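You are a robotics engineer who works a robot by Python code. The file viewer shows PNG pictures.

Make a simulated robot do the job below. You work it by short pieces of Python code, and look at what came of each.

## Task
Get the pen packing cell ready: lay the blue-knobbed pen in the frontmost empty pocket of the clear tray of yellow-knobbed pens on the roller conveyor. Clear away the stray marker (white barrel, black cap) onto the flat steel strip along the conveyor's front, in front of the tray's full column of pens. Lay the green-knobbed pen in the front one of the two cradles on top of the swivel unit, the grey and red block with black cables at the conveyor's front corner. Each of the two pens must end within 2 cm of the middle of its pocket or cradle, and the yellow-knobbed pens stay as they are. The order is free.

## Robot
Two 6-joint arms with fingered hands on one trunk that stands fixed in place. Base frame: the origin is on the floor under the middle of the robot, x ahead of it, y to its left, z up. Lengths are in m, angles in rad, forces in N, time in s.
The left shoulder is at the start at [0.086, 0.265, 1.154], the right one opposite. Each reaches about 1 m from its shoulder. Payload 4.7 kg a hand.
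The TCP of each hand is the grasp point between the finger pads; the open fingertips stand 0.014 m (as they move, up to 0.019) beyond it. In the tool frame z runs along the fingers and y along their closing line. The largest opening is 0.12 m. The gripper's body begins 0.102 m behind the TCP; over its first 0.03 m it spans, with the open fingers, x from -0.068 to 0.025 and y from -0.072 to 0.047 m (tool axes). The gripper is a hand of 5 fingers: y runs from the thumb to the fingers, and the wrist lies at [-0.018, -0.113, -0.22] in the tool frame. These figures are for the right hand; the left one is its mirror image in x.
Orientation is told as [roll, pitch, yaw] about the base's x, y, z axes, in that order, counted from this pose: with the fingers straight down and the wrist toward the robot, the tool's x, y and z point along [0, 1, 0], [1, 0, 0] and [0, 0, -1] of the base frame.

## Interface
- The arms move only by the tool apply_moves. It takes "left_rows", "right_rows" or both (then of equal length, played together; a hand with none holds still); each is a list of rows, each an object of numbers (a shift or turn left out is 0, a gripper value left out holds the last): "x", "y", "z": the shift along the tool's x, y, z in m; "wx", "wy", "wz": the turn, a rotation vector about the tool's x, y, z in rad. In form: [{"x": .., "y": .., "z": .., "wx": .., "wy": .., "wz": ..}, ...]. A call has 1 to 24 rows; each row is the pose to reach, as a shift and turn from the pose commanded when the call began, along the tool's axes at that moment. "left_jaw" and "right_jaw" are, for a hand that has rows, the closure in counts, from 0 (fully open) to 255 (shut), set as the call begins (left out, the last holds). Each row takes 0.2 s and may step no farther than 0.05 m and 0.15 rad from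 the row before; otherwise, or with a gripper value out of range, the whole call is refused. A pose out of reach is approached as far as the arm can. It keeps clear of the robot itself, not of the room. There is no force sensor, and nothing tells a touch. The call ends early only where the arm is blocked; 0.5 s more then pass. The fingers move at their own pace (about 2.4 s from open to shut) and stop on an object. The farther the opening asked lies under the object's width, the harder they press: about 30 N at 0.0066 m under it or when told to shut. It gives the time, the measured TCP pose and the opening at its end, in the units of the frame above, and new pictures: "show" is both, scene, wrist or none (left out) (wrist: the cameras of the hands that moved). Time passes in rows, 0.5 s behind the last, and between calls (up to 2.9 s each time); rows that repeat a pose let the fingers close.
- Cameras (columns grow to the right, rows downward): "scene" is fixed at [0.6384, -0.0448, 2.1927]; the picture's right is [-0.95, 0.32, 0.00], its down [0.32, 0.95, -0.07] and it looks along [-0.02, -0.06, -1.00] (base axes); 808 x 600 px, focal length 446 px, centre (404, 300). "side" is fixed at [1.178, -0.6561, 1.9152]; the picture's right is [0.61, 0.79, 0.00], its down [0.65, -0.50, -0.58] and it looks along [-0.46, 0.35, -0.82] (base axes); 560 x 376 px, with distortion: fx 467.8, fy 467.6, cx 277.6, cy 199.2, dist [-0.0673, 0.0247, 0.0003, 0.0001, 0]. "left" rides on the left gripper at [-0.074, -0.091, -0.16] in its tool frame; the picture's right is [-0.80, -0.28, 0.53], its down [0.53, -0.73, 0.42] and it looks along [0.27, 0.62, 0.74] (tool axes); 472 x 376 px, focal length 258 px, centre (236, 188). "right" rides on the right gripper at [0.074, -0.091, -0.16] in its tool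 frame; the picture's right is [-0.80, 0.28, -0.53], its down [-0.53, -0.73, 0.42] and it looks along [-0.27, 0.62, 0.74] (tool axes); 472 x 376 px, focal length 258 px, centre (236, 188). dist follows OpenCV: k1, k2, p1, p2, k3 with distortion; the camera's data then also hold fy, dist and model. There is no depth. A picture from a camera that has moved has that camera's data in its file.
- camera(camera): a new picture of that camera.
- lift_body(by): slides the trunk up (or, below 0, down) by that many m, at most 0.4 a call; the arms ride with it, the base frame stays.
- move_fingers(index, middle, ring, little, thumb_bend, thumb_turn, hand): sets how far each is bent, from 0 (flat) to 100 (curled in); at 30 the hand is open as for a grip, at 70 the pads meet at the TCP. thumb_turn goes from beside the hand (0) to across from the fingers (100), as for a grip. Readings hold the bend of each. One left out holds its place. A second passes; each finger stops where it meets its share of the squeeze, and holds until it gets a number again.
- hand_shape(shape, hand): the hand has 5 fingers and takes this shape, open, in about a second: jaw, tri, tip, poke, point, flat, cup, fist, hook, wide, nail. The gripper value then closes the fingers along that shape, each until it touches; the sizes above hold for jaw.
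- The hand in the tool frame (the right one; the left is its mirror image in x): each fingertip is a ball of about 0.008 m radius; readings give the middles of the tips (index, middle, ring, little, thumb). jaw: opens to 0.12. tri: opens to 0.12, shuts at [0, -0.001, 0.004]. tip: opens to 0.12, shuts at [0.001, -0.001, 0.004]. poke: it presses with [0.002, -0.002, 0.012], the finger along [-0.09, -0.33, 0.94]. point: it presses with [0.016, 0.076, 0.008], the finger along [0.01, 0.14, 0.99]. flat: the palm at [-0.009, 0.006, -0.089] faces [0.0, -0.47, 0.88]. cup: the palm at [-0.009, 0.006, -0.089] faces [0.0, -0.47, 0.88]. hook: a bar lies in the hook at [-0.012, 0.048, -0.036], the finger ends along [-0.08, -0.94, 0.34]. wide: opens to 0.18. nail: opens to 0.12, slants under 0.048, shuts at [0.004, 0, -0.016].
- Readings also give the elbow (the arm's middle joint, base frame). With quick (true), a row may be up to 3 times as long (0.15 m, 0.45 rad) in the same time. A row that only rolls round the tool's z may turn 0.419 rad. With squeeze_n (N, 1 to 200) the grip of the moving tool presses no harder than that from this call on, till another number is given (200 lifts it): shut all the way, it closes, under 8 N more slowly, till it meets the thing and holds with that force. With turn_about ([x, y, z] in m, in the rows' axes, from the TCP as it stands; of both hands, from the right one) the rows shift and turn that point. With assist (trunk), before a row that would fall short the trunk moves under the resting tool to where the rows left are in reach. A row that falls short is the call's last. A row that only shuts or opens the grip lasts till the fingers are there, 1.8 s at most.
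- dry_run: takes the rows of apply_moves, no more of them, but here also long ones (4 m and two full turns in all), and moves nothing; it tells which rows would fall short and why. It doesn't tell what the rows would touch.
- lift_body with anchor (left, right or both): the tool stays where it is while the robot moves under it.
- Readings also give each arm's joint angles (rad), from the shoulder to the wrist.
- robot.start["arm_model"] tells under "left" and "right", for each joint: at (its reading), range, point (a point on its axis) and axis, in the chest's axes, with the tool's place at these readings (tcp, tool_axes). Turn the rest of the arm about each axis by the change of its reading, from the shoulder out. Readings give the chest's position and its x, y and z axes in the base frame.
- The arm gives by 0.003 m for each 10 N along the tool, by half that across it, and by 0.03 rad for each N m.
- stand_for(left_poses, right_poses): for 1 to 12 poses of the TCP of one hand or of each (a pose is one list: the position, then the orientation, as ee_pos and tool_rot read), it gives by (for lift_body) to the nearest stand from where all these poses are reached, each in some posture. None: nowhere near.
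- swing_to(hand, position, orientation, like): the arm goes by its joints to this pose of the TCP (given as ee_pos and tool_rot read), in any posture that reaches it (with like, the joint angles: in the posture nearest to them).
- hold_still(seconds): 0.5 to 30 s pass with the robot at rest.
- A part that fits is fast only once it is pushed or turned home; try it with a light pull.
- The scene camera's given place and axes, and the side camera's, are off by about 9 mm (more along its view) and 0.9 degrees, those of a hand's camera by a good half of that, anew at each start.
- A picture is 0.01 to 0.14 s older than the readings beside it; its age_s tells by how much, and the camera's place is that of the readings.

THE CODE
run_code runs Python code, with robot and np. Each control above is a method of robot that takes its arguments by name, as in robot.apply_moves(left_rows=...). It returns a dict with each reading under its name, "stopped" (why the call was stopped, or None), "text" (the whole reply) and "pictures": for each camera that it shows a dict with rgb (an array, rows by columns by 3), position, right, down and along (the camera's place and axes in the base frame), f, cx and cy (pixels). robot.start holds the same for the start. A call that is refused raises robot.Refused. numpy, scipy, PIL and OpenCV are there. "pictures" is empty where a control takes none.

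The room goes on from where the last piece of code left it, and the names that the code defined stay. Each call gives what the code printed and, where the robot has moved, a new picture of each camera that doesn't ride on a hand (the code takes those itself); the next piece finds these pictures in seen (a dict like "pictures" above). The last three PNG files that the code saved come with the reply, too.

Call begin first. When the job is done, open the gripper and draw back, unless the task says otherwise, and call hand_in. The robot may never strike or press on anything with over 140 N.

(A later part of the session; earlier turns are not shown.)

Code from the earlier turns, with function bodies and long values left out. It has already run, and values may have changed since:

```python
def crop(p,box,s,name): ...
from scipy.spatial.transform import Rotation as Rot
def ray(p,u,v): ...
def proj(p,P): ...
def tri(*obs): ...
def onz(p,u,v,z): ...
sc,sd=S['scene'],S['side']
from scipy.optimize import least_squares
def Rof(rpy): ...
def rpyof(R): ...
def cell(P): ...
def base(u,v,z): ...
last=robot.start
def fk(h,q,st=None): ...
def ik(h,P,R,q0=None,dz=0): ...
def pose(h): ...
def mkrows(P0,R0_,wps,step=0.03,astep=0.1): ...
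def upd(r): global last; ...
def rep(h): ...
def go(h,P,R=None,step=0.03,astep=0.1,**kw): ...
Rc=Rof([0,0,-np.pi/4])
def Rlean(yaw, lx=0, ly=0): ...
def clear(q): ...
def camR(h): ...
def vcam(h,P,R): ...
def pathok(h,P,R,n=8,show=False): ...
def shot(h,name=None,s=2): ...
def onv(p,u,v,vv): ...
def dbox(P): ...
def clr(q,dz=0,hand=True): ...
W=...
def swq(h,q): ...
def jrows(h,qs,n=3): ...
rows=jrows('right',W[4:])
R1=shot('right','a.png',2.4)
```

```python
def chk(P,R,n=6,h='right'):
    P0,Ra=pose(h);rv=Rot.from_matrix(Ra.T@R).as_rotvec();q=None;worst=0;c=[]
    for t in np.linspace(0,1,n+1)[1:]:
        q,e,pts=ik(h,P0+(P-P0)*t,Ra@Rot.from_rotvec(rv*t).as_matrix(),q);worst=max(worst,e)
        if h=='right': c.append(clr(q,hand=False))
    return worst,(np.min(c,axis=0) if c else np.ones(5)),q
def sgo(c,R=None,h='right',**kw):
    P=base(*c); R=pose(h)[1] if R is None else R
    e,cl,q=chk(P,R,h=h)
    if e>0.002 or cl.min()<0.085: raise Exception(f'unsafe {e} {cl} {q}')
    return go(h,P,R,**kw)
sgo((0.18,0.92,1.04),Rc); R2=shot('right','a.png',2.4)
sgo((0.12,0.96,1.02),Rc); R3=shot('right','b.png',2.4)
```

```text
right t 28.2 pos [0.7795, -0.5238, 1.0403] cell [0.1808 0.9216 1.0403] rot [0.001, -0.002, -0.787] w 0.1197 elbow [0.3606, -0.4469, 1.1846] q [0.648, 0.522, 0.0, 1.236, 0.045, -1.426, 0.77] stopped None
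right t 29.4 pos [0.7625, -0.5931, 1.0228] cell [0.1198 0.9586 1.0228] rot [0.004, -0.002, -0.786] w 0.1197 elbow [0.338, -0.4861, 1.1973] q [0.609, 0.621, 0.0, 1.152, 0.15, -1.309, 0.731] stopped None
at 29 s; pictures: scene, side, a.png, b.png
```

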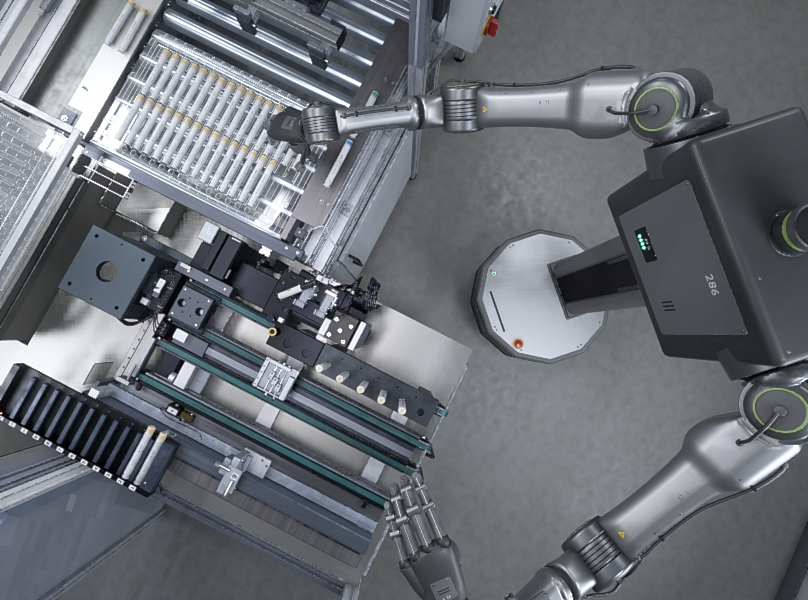

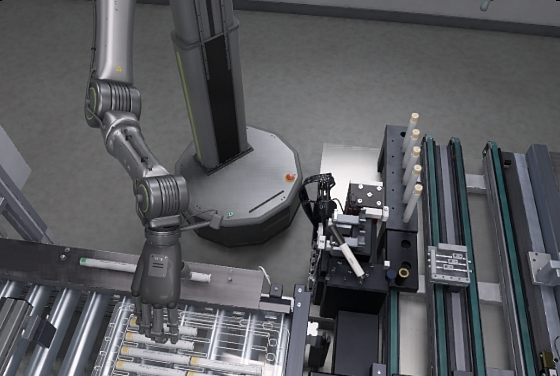

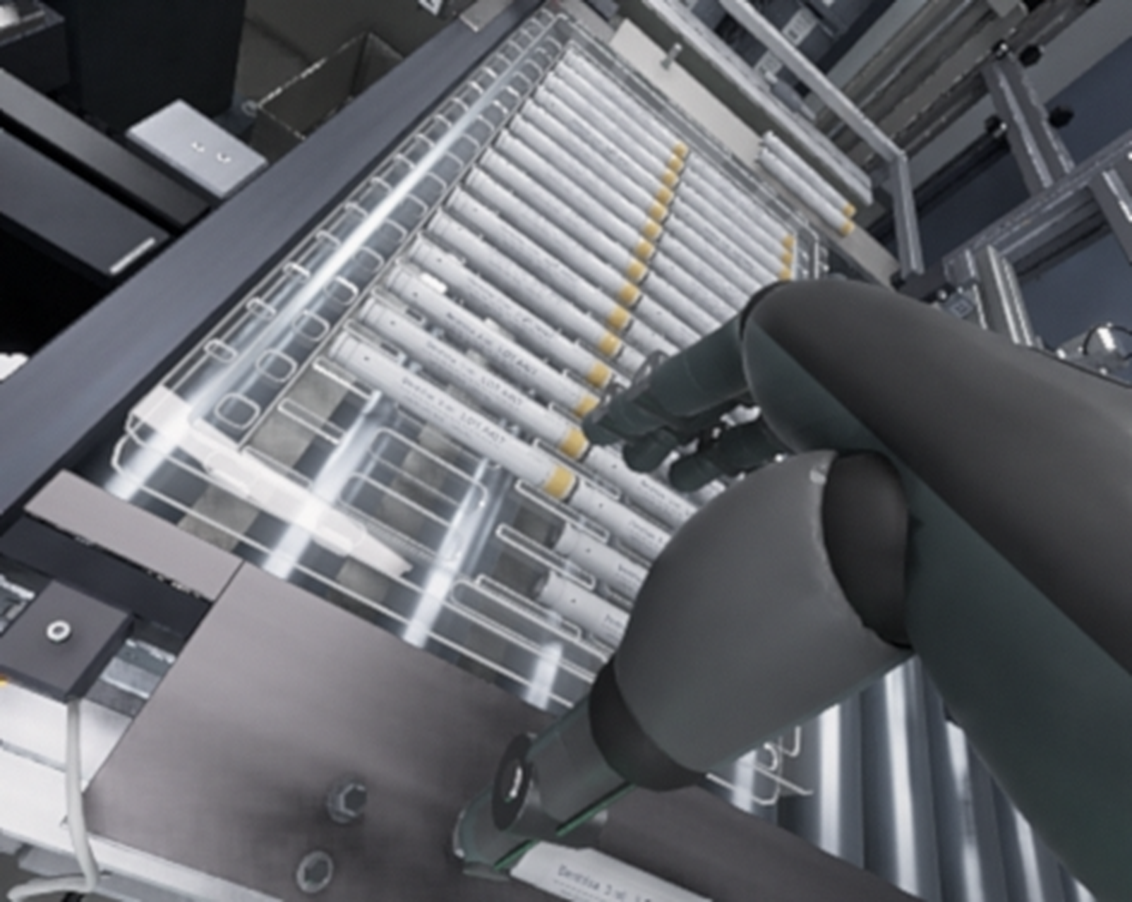

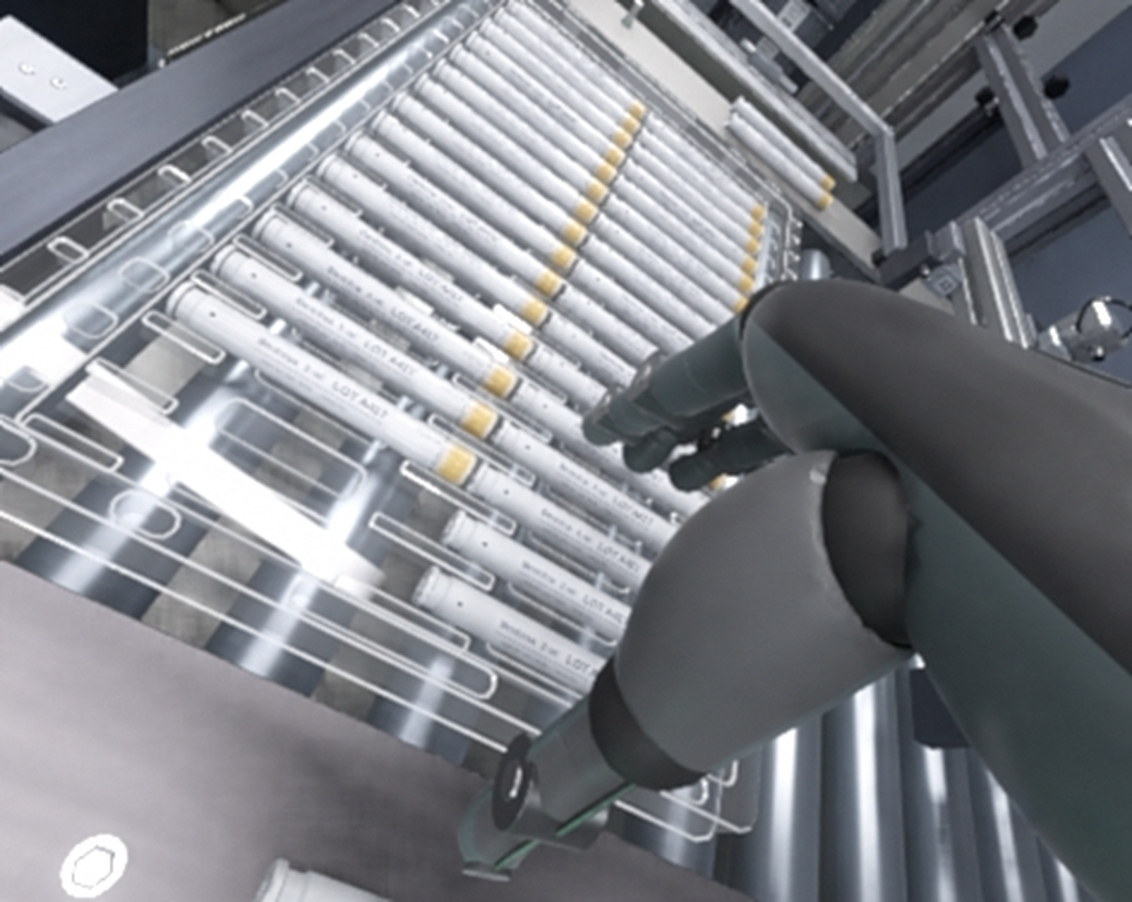

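```python
sgo((0.2,0.85,1.14),Rc)
sgo((0.38,0.68,1.14),Rc); R4=shot('right','a.png',2.4)
sgo((0.45,0.66,1.13),Rc); R5=shot('right','b.png',2.4)
```

```text
right t 31.2 pos [0.7425, -0.4607, 1.1369] cell [0.1993 0.8508 1.1369] rot [-0.005, -0.002, -0.785] w 0.1197 elbow [0.3677, -0.44, 1.1893] q [0.668, 0.503, 0.0, 1.574, 0.024, -1.787, 0.775] stopped None
right t 33.8 pos [0.7478, -0.2109, 1.1399] cell [0.3796 0.6779 1.1399] rot [0.006, 0.002, -0.785] w 0.1197 elbow [0.4002, -0.2166, 1.1708] q [0.785, -0.014, 0.0, 1.567, -0.49, -1.897, 0.763] stopped None
right t 35.2 pos [0.7854, -0.1497, 1.1307] cell [0.4495 0.6612 1.1307] rot [-0.008, 0.002, -0.786] w 0.1197 elbow [0.4145, -0.1706, 1.1979] q [0.888, -0.093, 0.0, 1.328, -0.541, -1.801, 0.867] stopped None
at 35 s; pictures: scene, side, a.png, b.png
```

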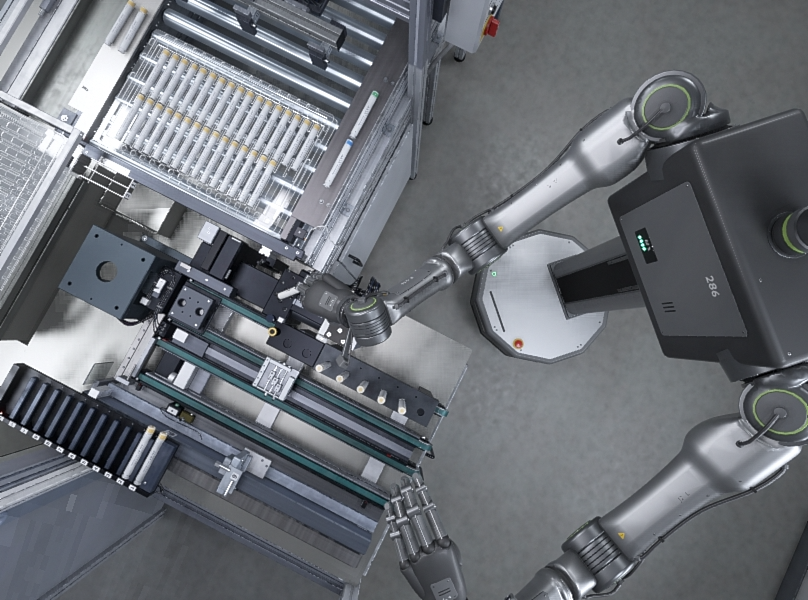

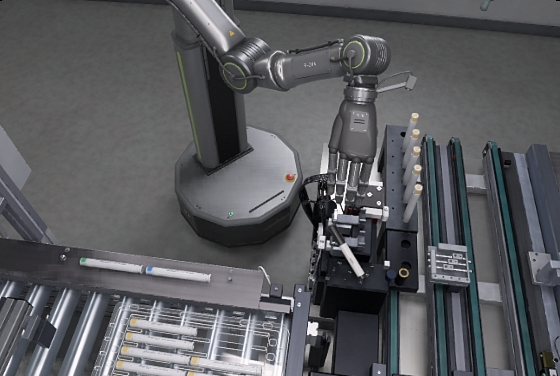

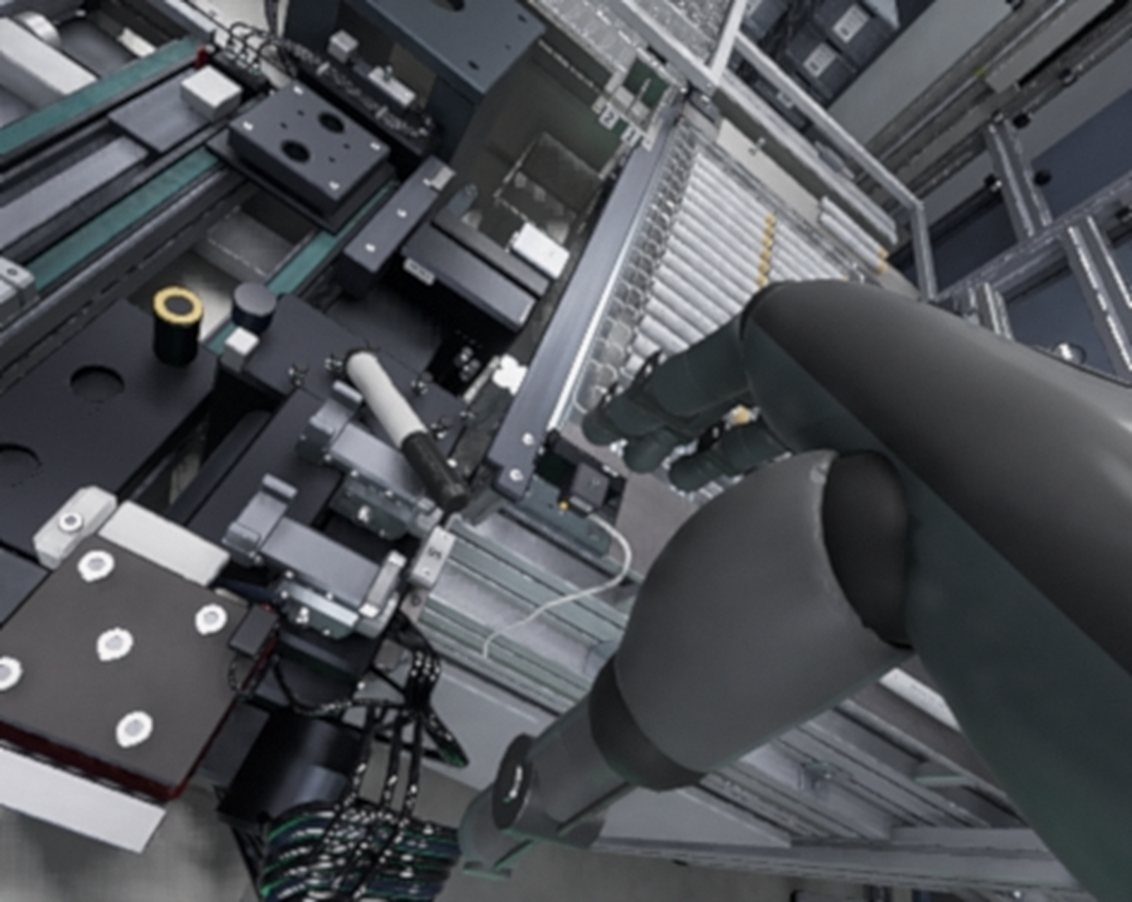

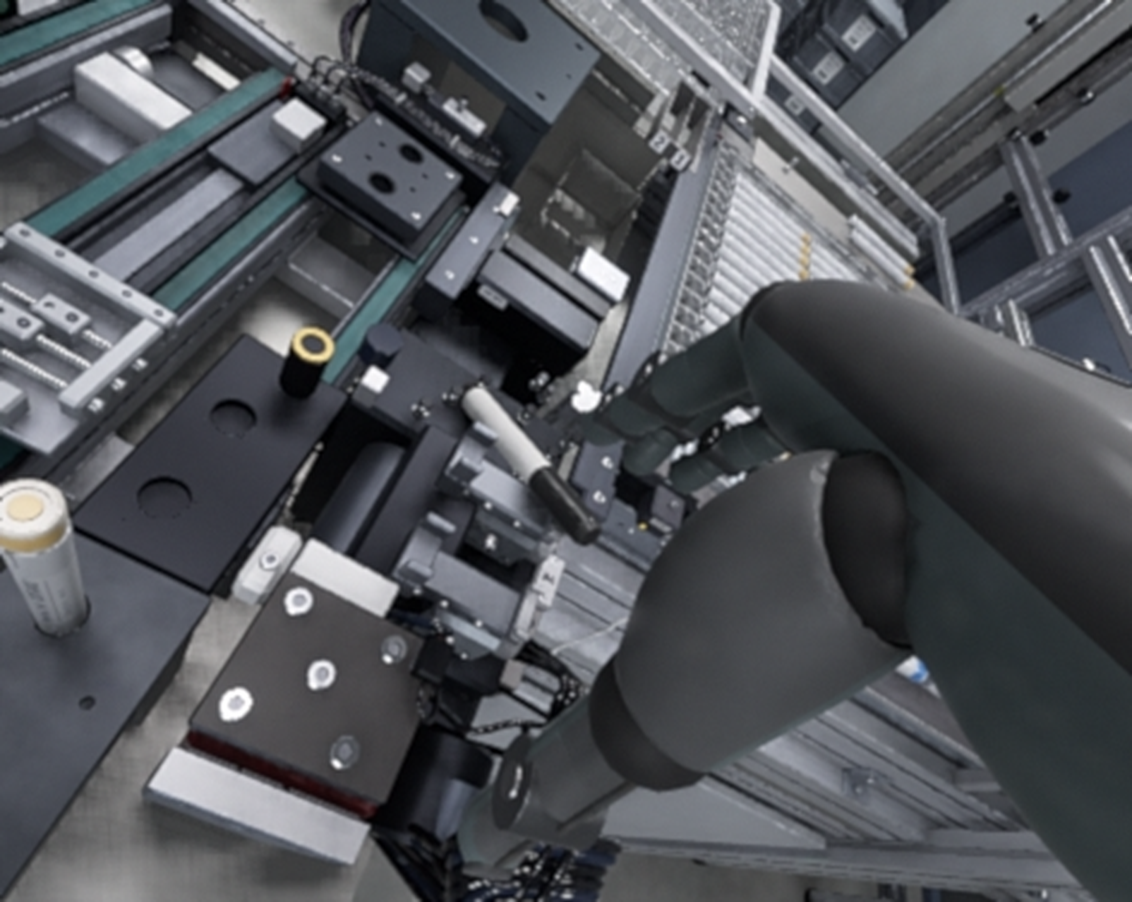

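```python
crop(R4,(80,130,210,290),6.5,'a.png')
crop(R5,(140,145,270,305),6.5,'b.png')
sgo((0.39,0.72,1.10),Rc); R6=shot('right','c.png',2.4)
```

```text
right t 37.0 pos [0.7853, -0.2333, 1.097] cell [0.3903 0.7203 1.097 ] rot [0.002, -0.003, -0.785] w 0.1197 elbow [0.4025, -0.2399, 1.1699] q [0.792, 0.04, 0.0, 1.395, -0.424, -1.744, 0.834] stopped None
at 37 s; pictures: scene, side, a.png, b.png, c.png
```

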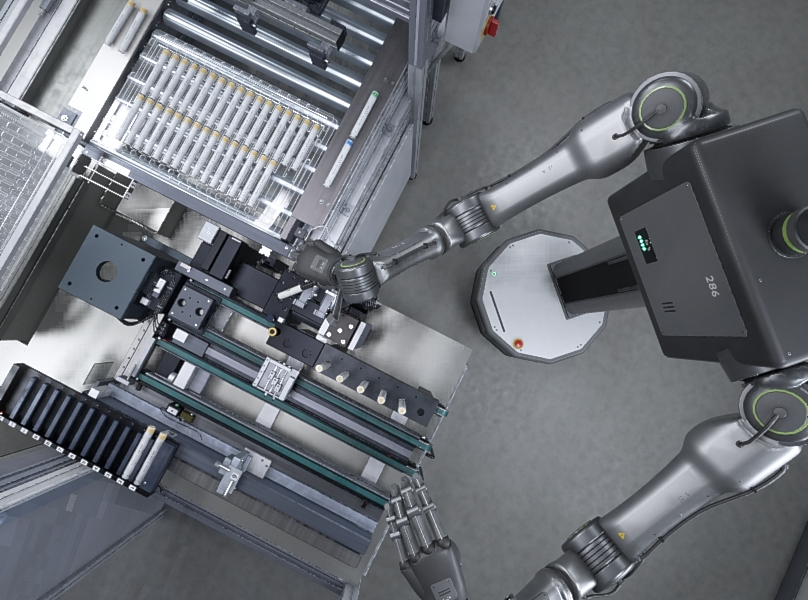

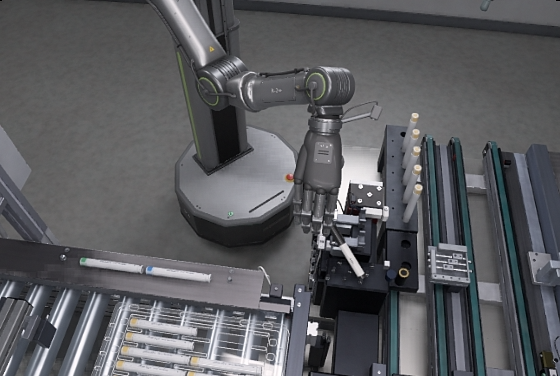

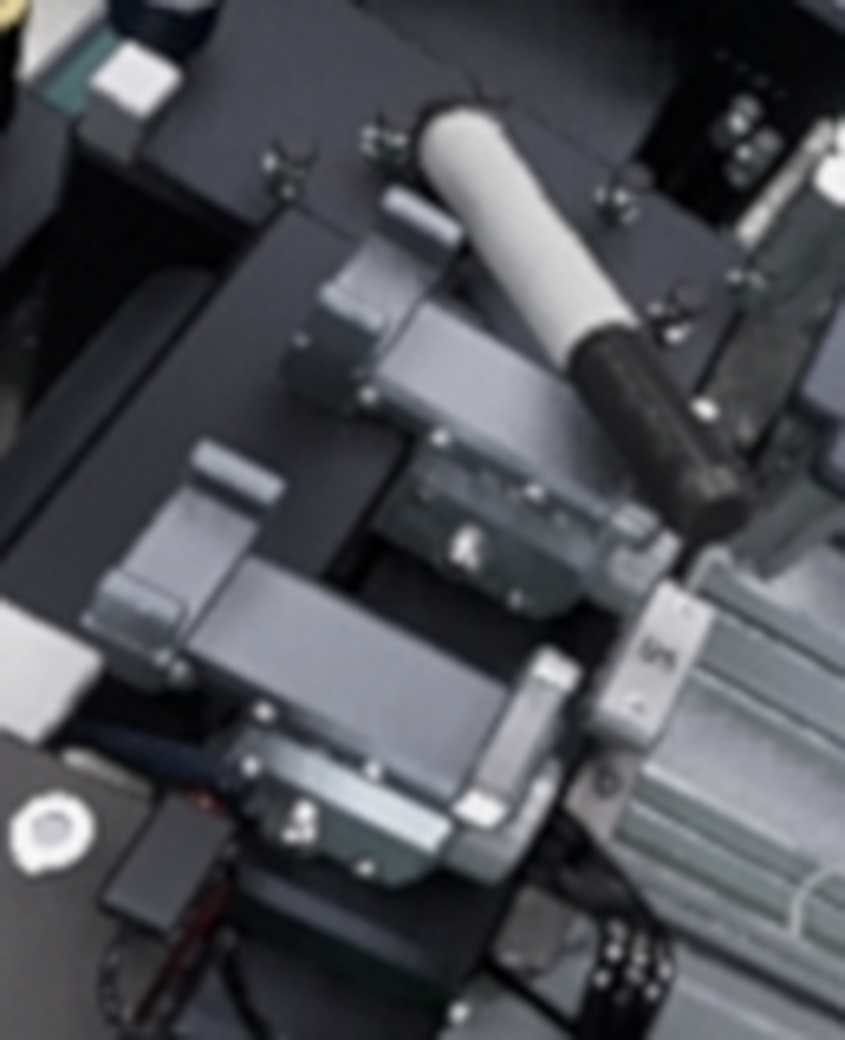

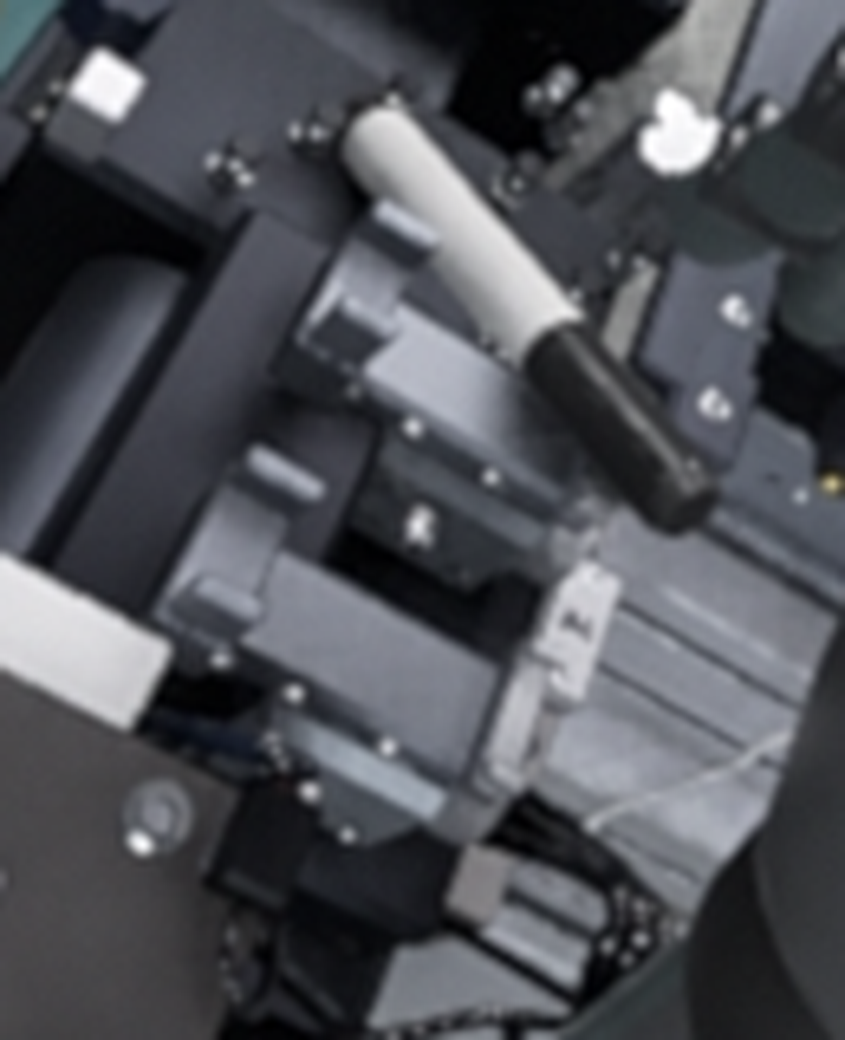

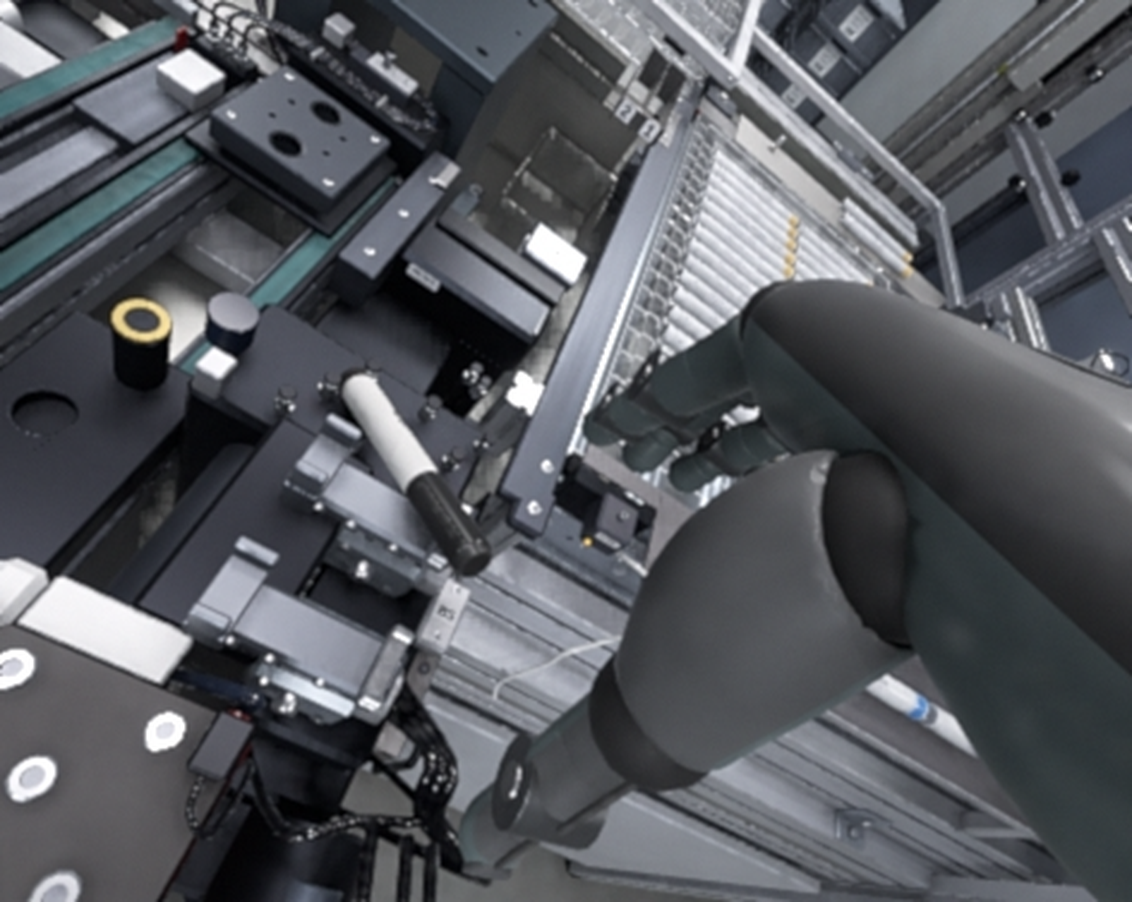

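```python
sgo((0.30,0.74,1.15),Rc)
R7=shot('right')
sgo((0.12,0.82,1.12),Rc)
R8=shot('right')
print('standing pen top',tri((sc,230+490/5.5,220+815/5.5),(sd,270+818/5.5,150+208/5.5)))
C=base(0.455,0.70,1.015)
for P,R in [([0.80,-0.06,1.15],Rlean(-1.2,-0.1)),([0.80,-0.06,1.15],Rlean(-1.5,-0.3)),([0.82,-0.08,1.13],Rlean(-1.2,-0.3)),([0.85,-0.10,1.13],Rlean(-0.8,-0.2)),([0.78,-0.08,1.15],Rlean(-0.8,-0.2))]:
    P=np.array(P);print(pathok('left',P,R),proj(vcam('left',P,R),C),np.linalg.norm(vcam('left',P,R)['position']-C))
crop(R7,(0,0,472,376),2.4,'a.png');crop(R8,(0,0,472,376),2.4,'b.png')
```

```text
right t 38.5 pos [0.7345, -0.3108, 1.1512] cell [0.2996 0.7391 1.1512] rot [0.0, 0.003, -0.786] w 0.1197 elbow [0.3936, -0.3106, 1.1643] q [0.73, 0.195, 0.0, 1.677, -0.29, -1.948, 0.738] stopped None
right t 41.2 pos [0.667, -0.4957, 1.12] cell [0.1211 0.8222 1.12  ] rot [0.0, 0.003, -0.786] w 0.1197 elbow [0.2984, -0.4956, 1.1681] q [0.489, 0.621, 0.0, 1.798, 0.157, -1.831, 0.846] stopped None
standing pen top (array([ 0.8716, -0.0191,  1.0674]), [0.0013, 0.0013])
(np.float64(0.0), array([ 1.1 , -0.03,  0.  ,  0.89,  0.69, -1.4 , -0.8 ]), array([0.468, 0.176, 1.276])) [286.1469 200.8321] 0.3622125643233413
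(np.float64(0.0), array([ 1.19,  0.04,  0.  ,  0.59,  1.09, -1.38, -1.25]), array([0.489, 0.196, 1.313])) [278.0375 233.9082] 0.3694943102945502
(np.float64(0.0), array([ 1.07, -0.02,  0.  ,  0.8 ,  0.88, -1.19, -0.94]), array([0.464, 0.185, 1.264])) [307.2169 223.8172] 0.3282590819254611
(np.float64(0.0), array([ 1.09, -0.11,  0.  ,  0.82,  0.44, -1.06, -0.45]), array([0.455, 0.145, 1.269])) [352.849  233.6605] 0.2948185527175698
(np.float64(0.0), array([ 0.9 , -0.16,  0.  ,  1.28,  0.33, -1.34, -0.39]), array([0.409, 0.146, 1.2  ])) [306.7493 216.9933] 0.3488342692905334
at 41 s; pictures: scene, side, a.png, b.png
```

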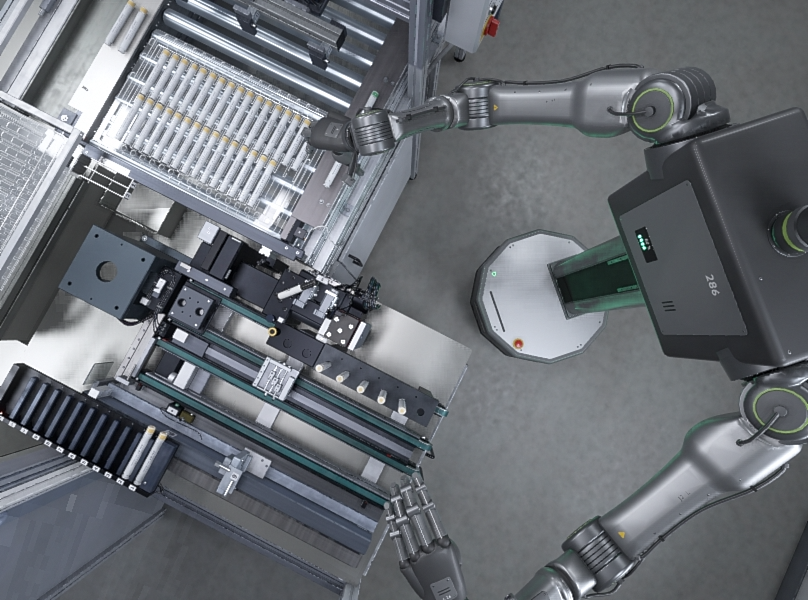

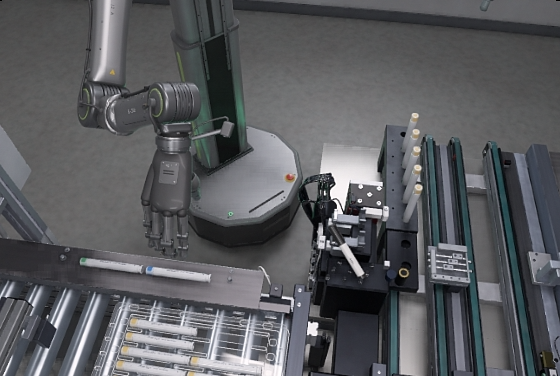

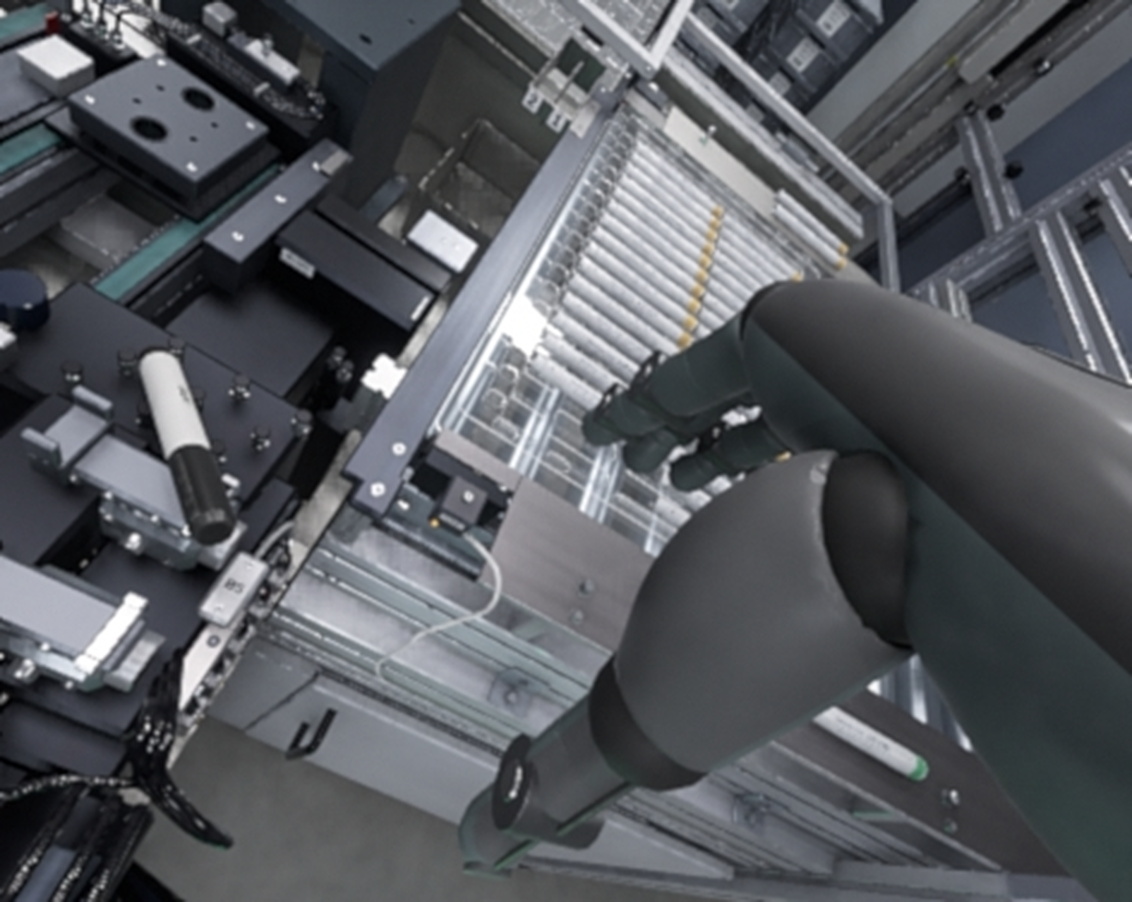

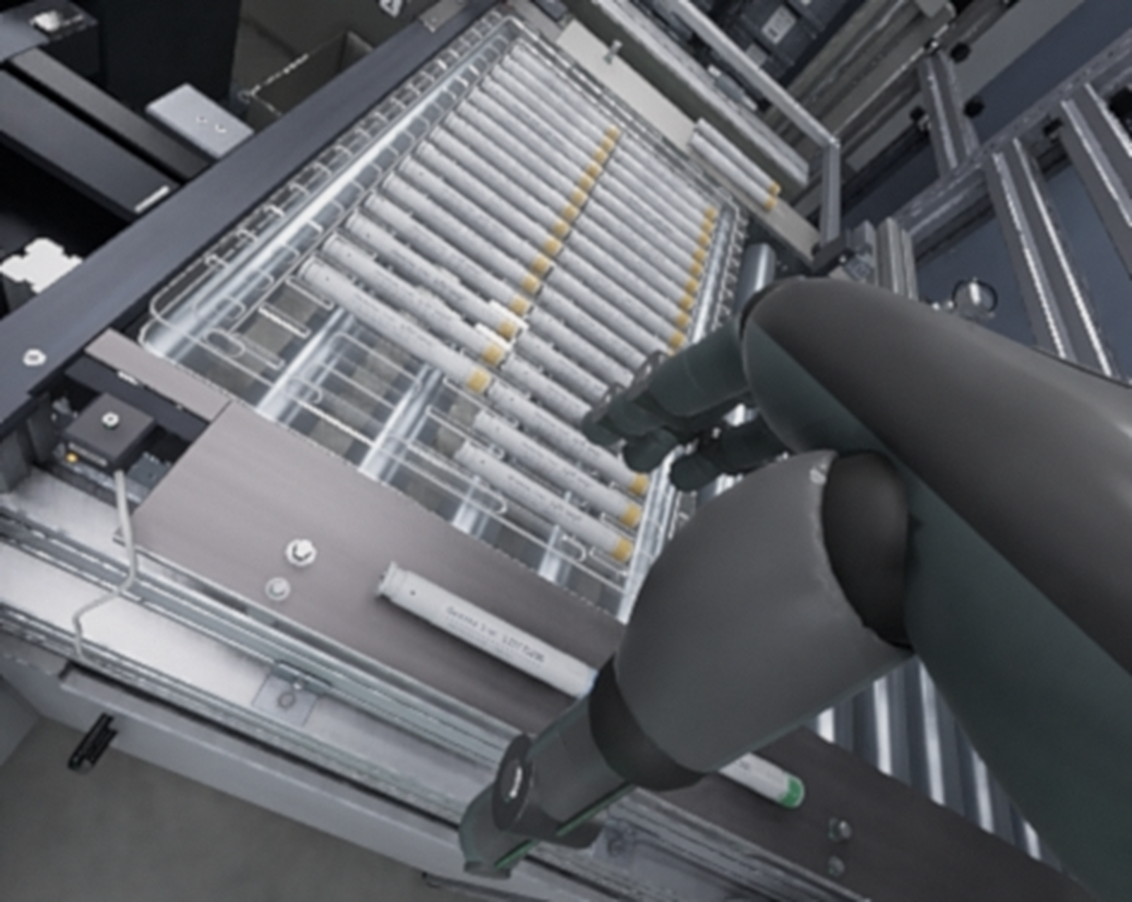

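```python
sgo((0.28,0.80,1.11),Rlean(-0.1,0,0.0),astep=0.14); R9=shot('right','a.png',2.4)
sgo((0.30,0.78,1.12),Rlean(-0.8,0.35,0.0),astep=0.14); R10=shot('right','b.png',2.4)
sgo((0.38,0.78,1.12),Rlean(-1.5,0,0.3),astep=0.14); R11=shot('right','c.png',2.4)
```

```text
right t 42.9 pos [0.7653, -0.3659, 1.1114] cell [0.2824 0.7999 1.1114] rot [-0.008, -0.005, -0.099] w 0.1197 elbow [0.3631, -0.4153, 1.1726] q [0.642, 0.442, 0.0, 1.574, 0.316, -1.552, 0.255] stopped None
right t 44.6 pos [0.7617, -0.3389, 1.1184] cell [0.299  0.7782 1.1184] rot [0.004, 0.354, -0.798] w 0.1197 elbow [0.4282, -0.369, 1.2249] q [0.852, 0.367, 0.0, 1.288, 0.154, -1.93, 0.855] stopped None
right t 47.2 pos [0.8217, -0.2833, 1.1206] cell [0.3807 0.7814 1.1206] rot [0.299, 0.001, -1.497] w 0.1197 elbow [0.4289, -0.2497, 1.2051] q [0.878, 0.084, 0.0, 1.23, -0.531, -1.822, 1.581] stopped None
at 47 s; pictures: scene, side, a.png, b.png, c.png
```

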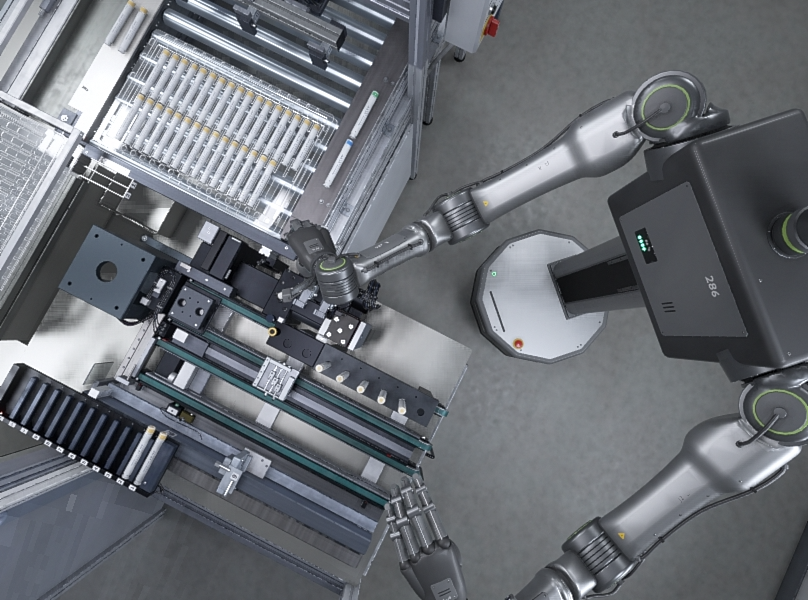

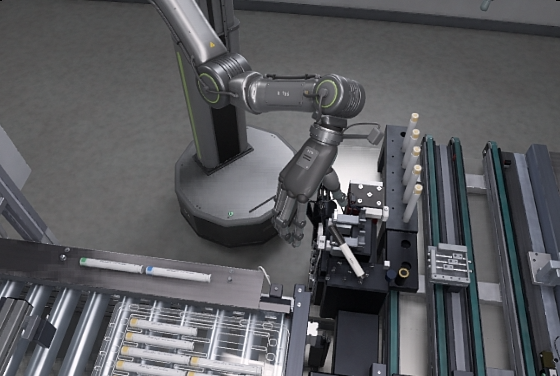

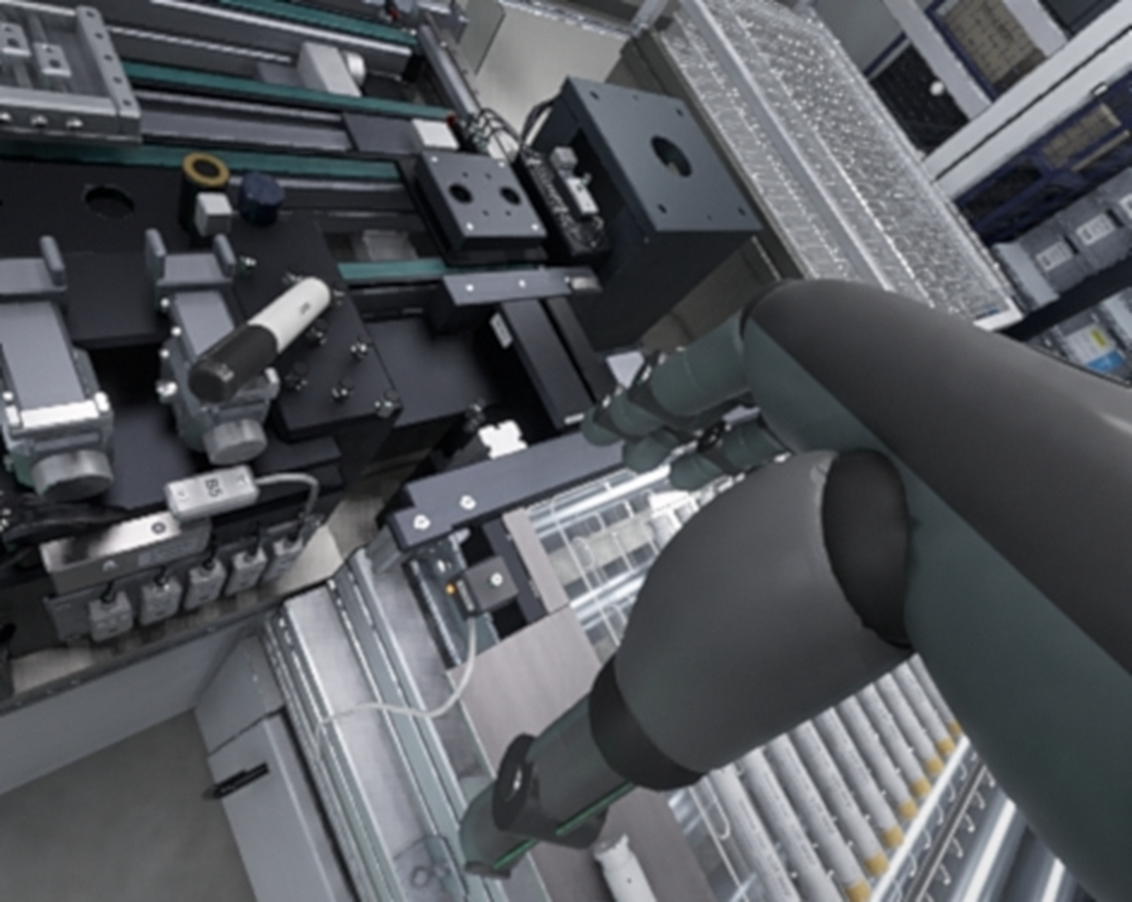

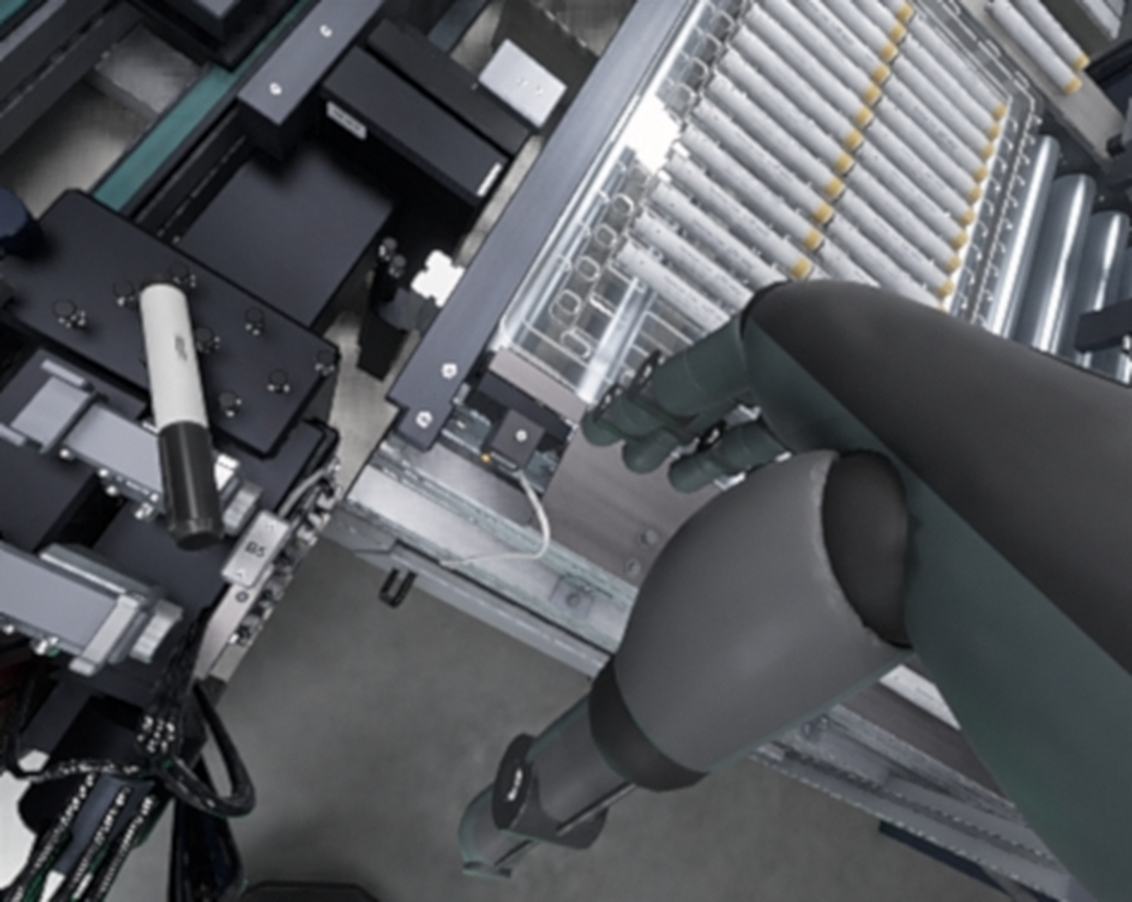

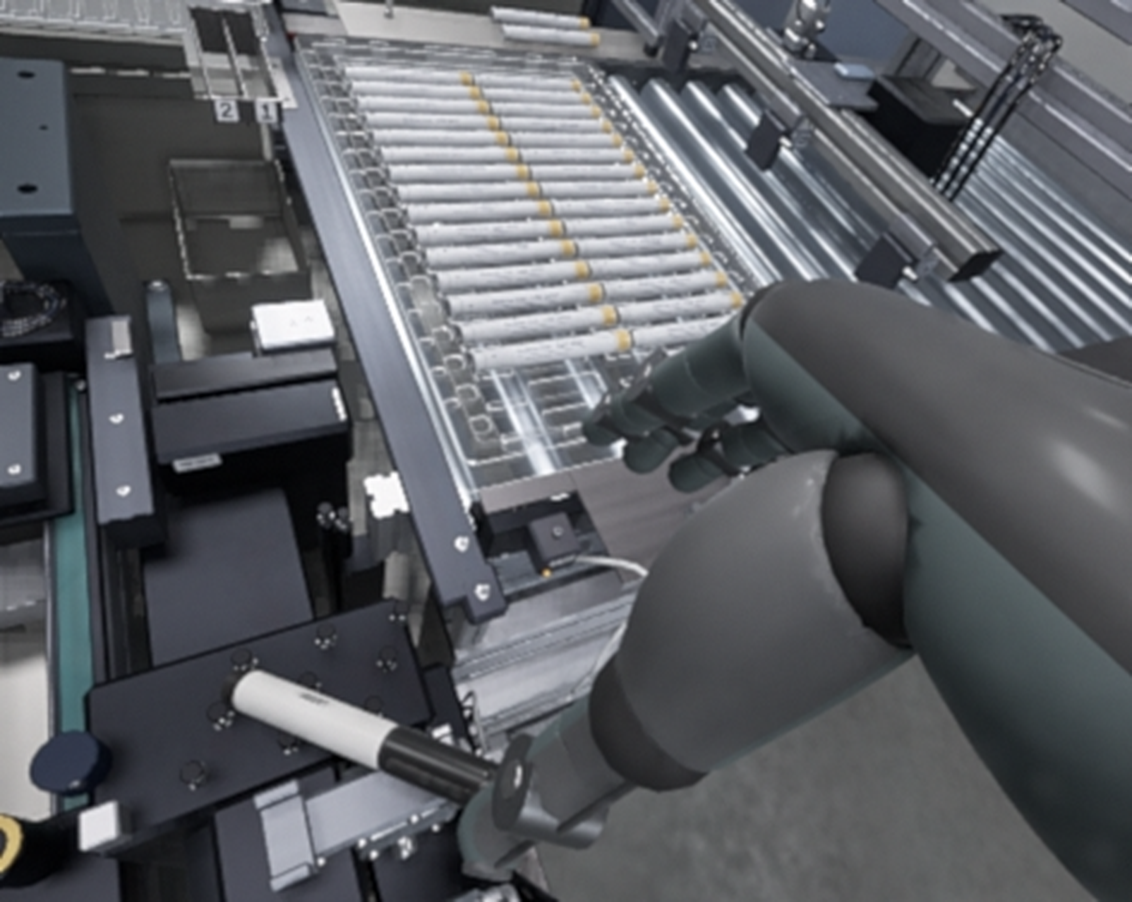

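```python
PIC=dict(R1=R1,R2=R2,R3=R3,R4=R4,R5=R5,R6=R6,R7=R7,R8=R8,R9=R9,R10=R10,R11=R11,sc=sc,sd=sd)
def w(**k): return {n:(a/2.4,b/2.4) for n,(a,b) in k.items()}
F={
'railA':{**w(R1=(181,554),R4=(517,475),R5=(601,496),R6=(535,508),R7=(377,489),R9=(422,522),R10=(424,419),R11=(483,592)),'sc':(200+439/4.5,60+866/4.5),'sd':(60+960/4,230+241/4)},
'railB':{**w(R1=(215,506),R4=(528,439),R5=(607,462),R6=(547,466),R7=(398,449),R8=(35,357),R9=(467,502),R10=(449,371),R11=(462,543)),'sc':(200+389/4.5,60+846/4.5),'sd':(60+955/4,230+299/4)},
'sens':{**w(R1=(284,561),R2=(58,630),R7=(468,497),R8=(111,419),R6=(623,516),R9=(496,579),R10=(521,436),R11=(558,532)),'sc':(200+448/4.5,60+776/4.5),'sd':(60+865/4,230+235/4)},
'led':w(R4=(564,506),R6=(587,542),R7=(434,523),R8=(72,458),R9=(451,590),R10=(486,458),R11=(546,572)),
'boltR':{**w(R1=(426,657),R2=(348,801),R3=(93,866),R7=(586,585),R8=(301,551),R10=(648,537)),'sc':(200+547/4.5,60+636/4.5),'sd':(60+679/4,230+196/4)},
'boltF':w(R1=(410,691),R2=(314,871),R8=(277,588),R7=(577,617),R10=(632,567)),
'stripC':{**w(R1=(363,532),R2=(243,561),R7=(524,479),R8=(231,400),R9=(570,605)),'sc':(200+413/4.5,60+701/4.5)},
'blkC':{**w(R4=(114,644),R5=(320,674),R6=(32,778)),'sc':(230+604/5.5,220+607/5.5),'sd':(270+548/5.5,150+244/5.5)},
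'blk1':{**w(R4=(210,619),R5=(394,649),R6=(165,731)),'sc':(230+585/5.5,220+546/5.5),'sd':(270+495/5.5,150+279/5.5)},
'blk2':{**w(R4=(95,565),R5=(298,601),R6=(13,668)),'sc':(230+543/5.5,220+629/5.5),'sd':(270+599/5.5,150+291/5.5)},
'brass':{**w(R4=(177,304),R5=(313,344),R6=(140,319),R9=(205,168)),'sc':(230+234/5.5,220+614/5.5),'sd':(270+736/5.5,150+676/5.5)},
'barA':w(R1=(57,266),R4=(370,248),R5=(449,274),R6=(370,252),R7=(237,237),R9=(469,288),R10=(275,88),R11=(124,490)),
'barB':w(R1=(118,222),R4=(401,213),R5=(474,240),R6=(403,213),R7=(280,199),R9=(521,283),R10=(325,31),R11=(116,418)),
'y3':{**w(R1=(545,484),R2=(559,483),R3=(456,464),R8=(478,380),R11=(624,340)),'sc':(80+772/4,10+612/4),'sd':(60+540/4,230+523/4)},
'gk':{**w(R1=(818,840),R7=(918,768),R8=(791,792)),'sc':(200+789/4.5,60+152/4.5),'sd':(60+93/4,230+125/4)},
'bolt2':{**w(R1=(853,869),R7=(951,797),R8=(838,829)),'sd':(60+13/4,230+109/4)},
}
def adj(p,x):
    A=np.array([p['right'],p['down'],p['along']]).T
    Uu,_,Vt=np.linalg.svd(A);A=Uu@Vt
    B=A@Rot.from_rotvec(x[3:6]).as_matrix()
    return {**p,'position':p['position']+A@x[:3],'right':B[:,0],'down':B[:,1],'along':B[:,2]}
names=list(F);X0=[tri(*[(PIC[k],*uv) for k,uv in F[n].items()])[0] for n in names]
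wn=[k for k in PIC if k[0]=='R']
def cams(x):
    o={'sc':adj(sc,x[6:12]),'sd':adj(sd,x[12:18])}
    for i,k in enumerate(wn): o[k]=adj(adj(PIC[k],x[:6]),x[18+6*i:24+6*i])
    return o
n0=18+6*len(wn)
def res(x):
    C=cams(x);r=[]
    for i,n in enumerate(names):
        for k,uv in F[n].items(): r+=list((proj(C[k],x[n0+3*i:n0+3*i+3])-uv)/0.5)
    r+=list(x[:3]/0.004)+list(x[3:6]/0.007)
    for j in(6,12): r+=list(x[j:j+3]/0.008)+list(x[j+3:j+6]/0.012)
    for i in range(len(wn)): r+=list(x[18+6*i:21+6*i]/0.0005)+list(x[21+6*i:24+6*i]/0.002)
    return np.array(r)
s=least_squares(res,np.r_[np.zeros(n0),np.ravel(X0)],loss='soft_l1',x_scale=0.01)
xb=s.x;print(xb[:6],xb[6:12],xb[12:18],np.sqrt(np.mean(s.fun**2)))
cov=np.linalg.inv(s.jac.T@s.jac);print('sd',np.sqrt(np.diag(cov))[:6],np.sqrt(np.diag(cov))[n0:n0+3])
C=cams(xb)
for i,n in enumerate(names):
    X=xb[n0+3*i:n0+3*i+3];print(n,cell(X),max(np.linalg.norm(proj(C[k],X)-uv) for k,uv in F[n].items()).round(2))
```

```text
[-0.0008 -0.0018  0.0002 -0.0028 -0.0075  0.008 ] [ 0.0002 -0.0014  0.0003  0.0026  0.0033 -0.0079] [ 0.001  -0.0009  0.0045 -0.0007 -0.0061 -0.0041] 0.5303162220224183
sd [0.0016 0.0015 0.002  0.0028 0.0027 0.0034] [0.0012 0.0012 0.0025]
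railA [0.3561 0.85   0.9292] 0.6
railB [0.3582 0.8855 0.9277] 0.4
sens [0.304  0.8654 0.9532] 0.37
led [0.3118 0.8494 0.9279] 0.64
boltR [0.1975 0.8537 0.9483] 1.12
boltF [0.1972 0.8326 0.9441] 0.8
stripC [0.2714 0.9107 0.9444] 1.31
blkC [0.4928 0.629  1.0219] 0.34
blk1 [0.4707 0.6502 1.0217] 0.21
blk2 [0.5149 0.6502 1.0213] 0.44
brass [0.5821 0.7972 0.9724] 0.46
barA [0.5454 0.9995 0.8906] 0.32
barB [0.5457 1.059  0.8909] 0.45
y3 [0.1569 1.0374 0.9246] 0.85
gk [-0.1492  0.8599  0.9558] 0.76
bolt2 [-0.2025  0.8553  0.9484] 0.84
at 47 s; pictures: none, as the robot has not moved
```

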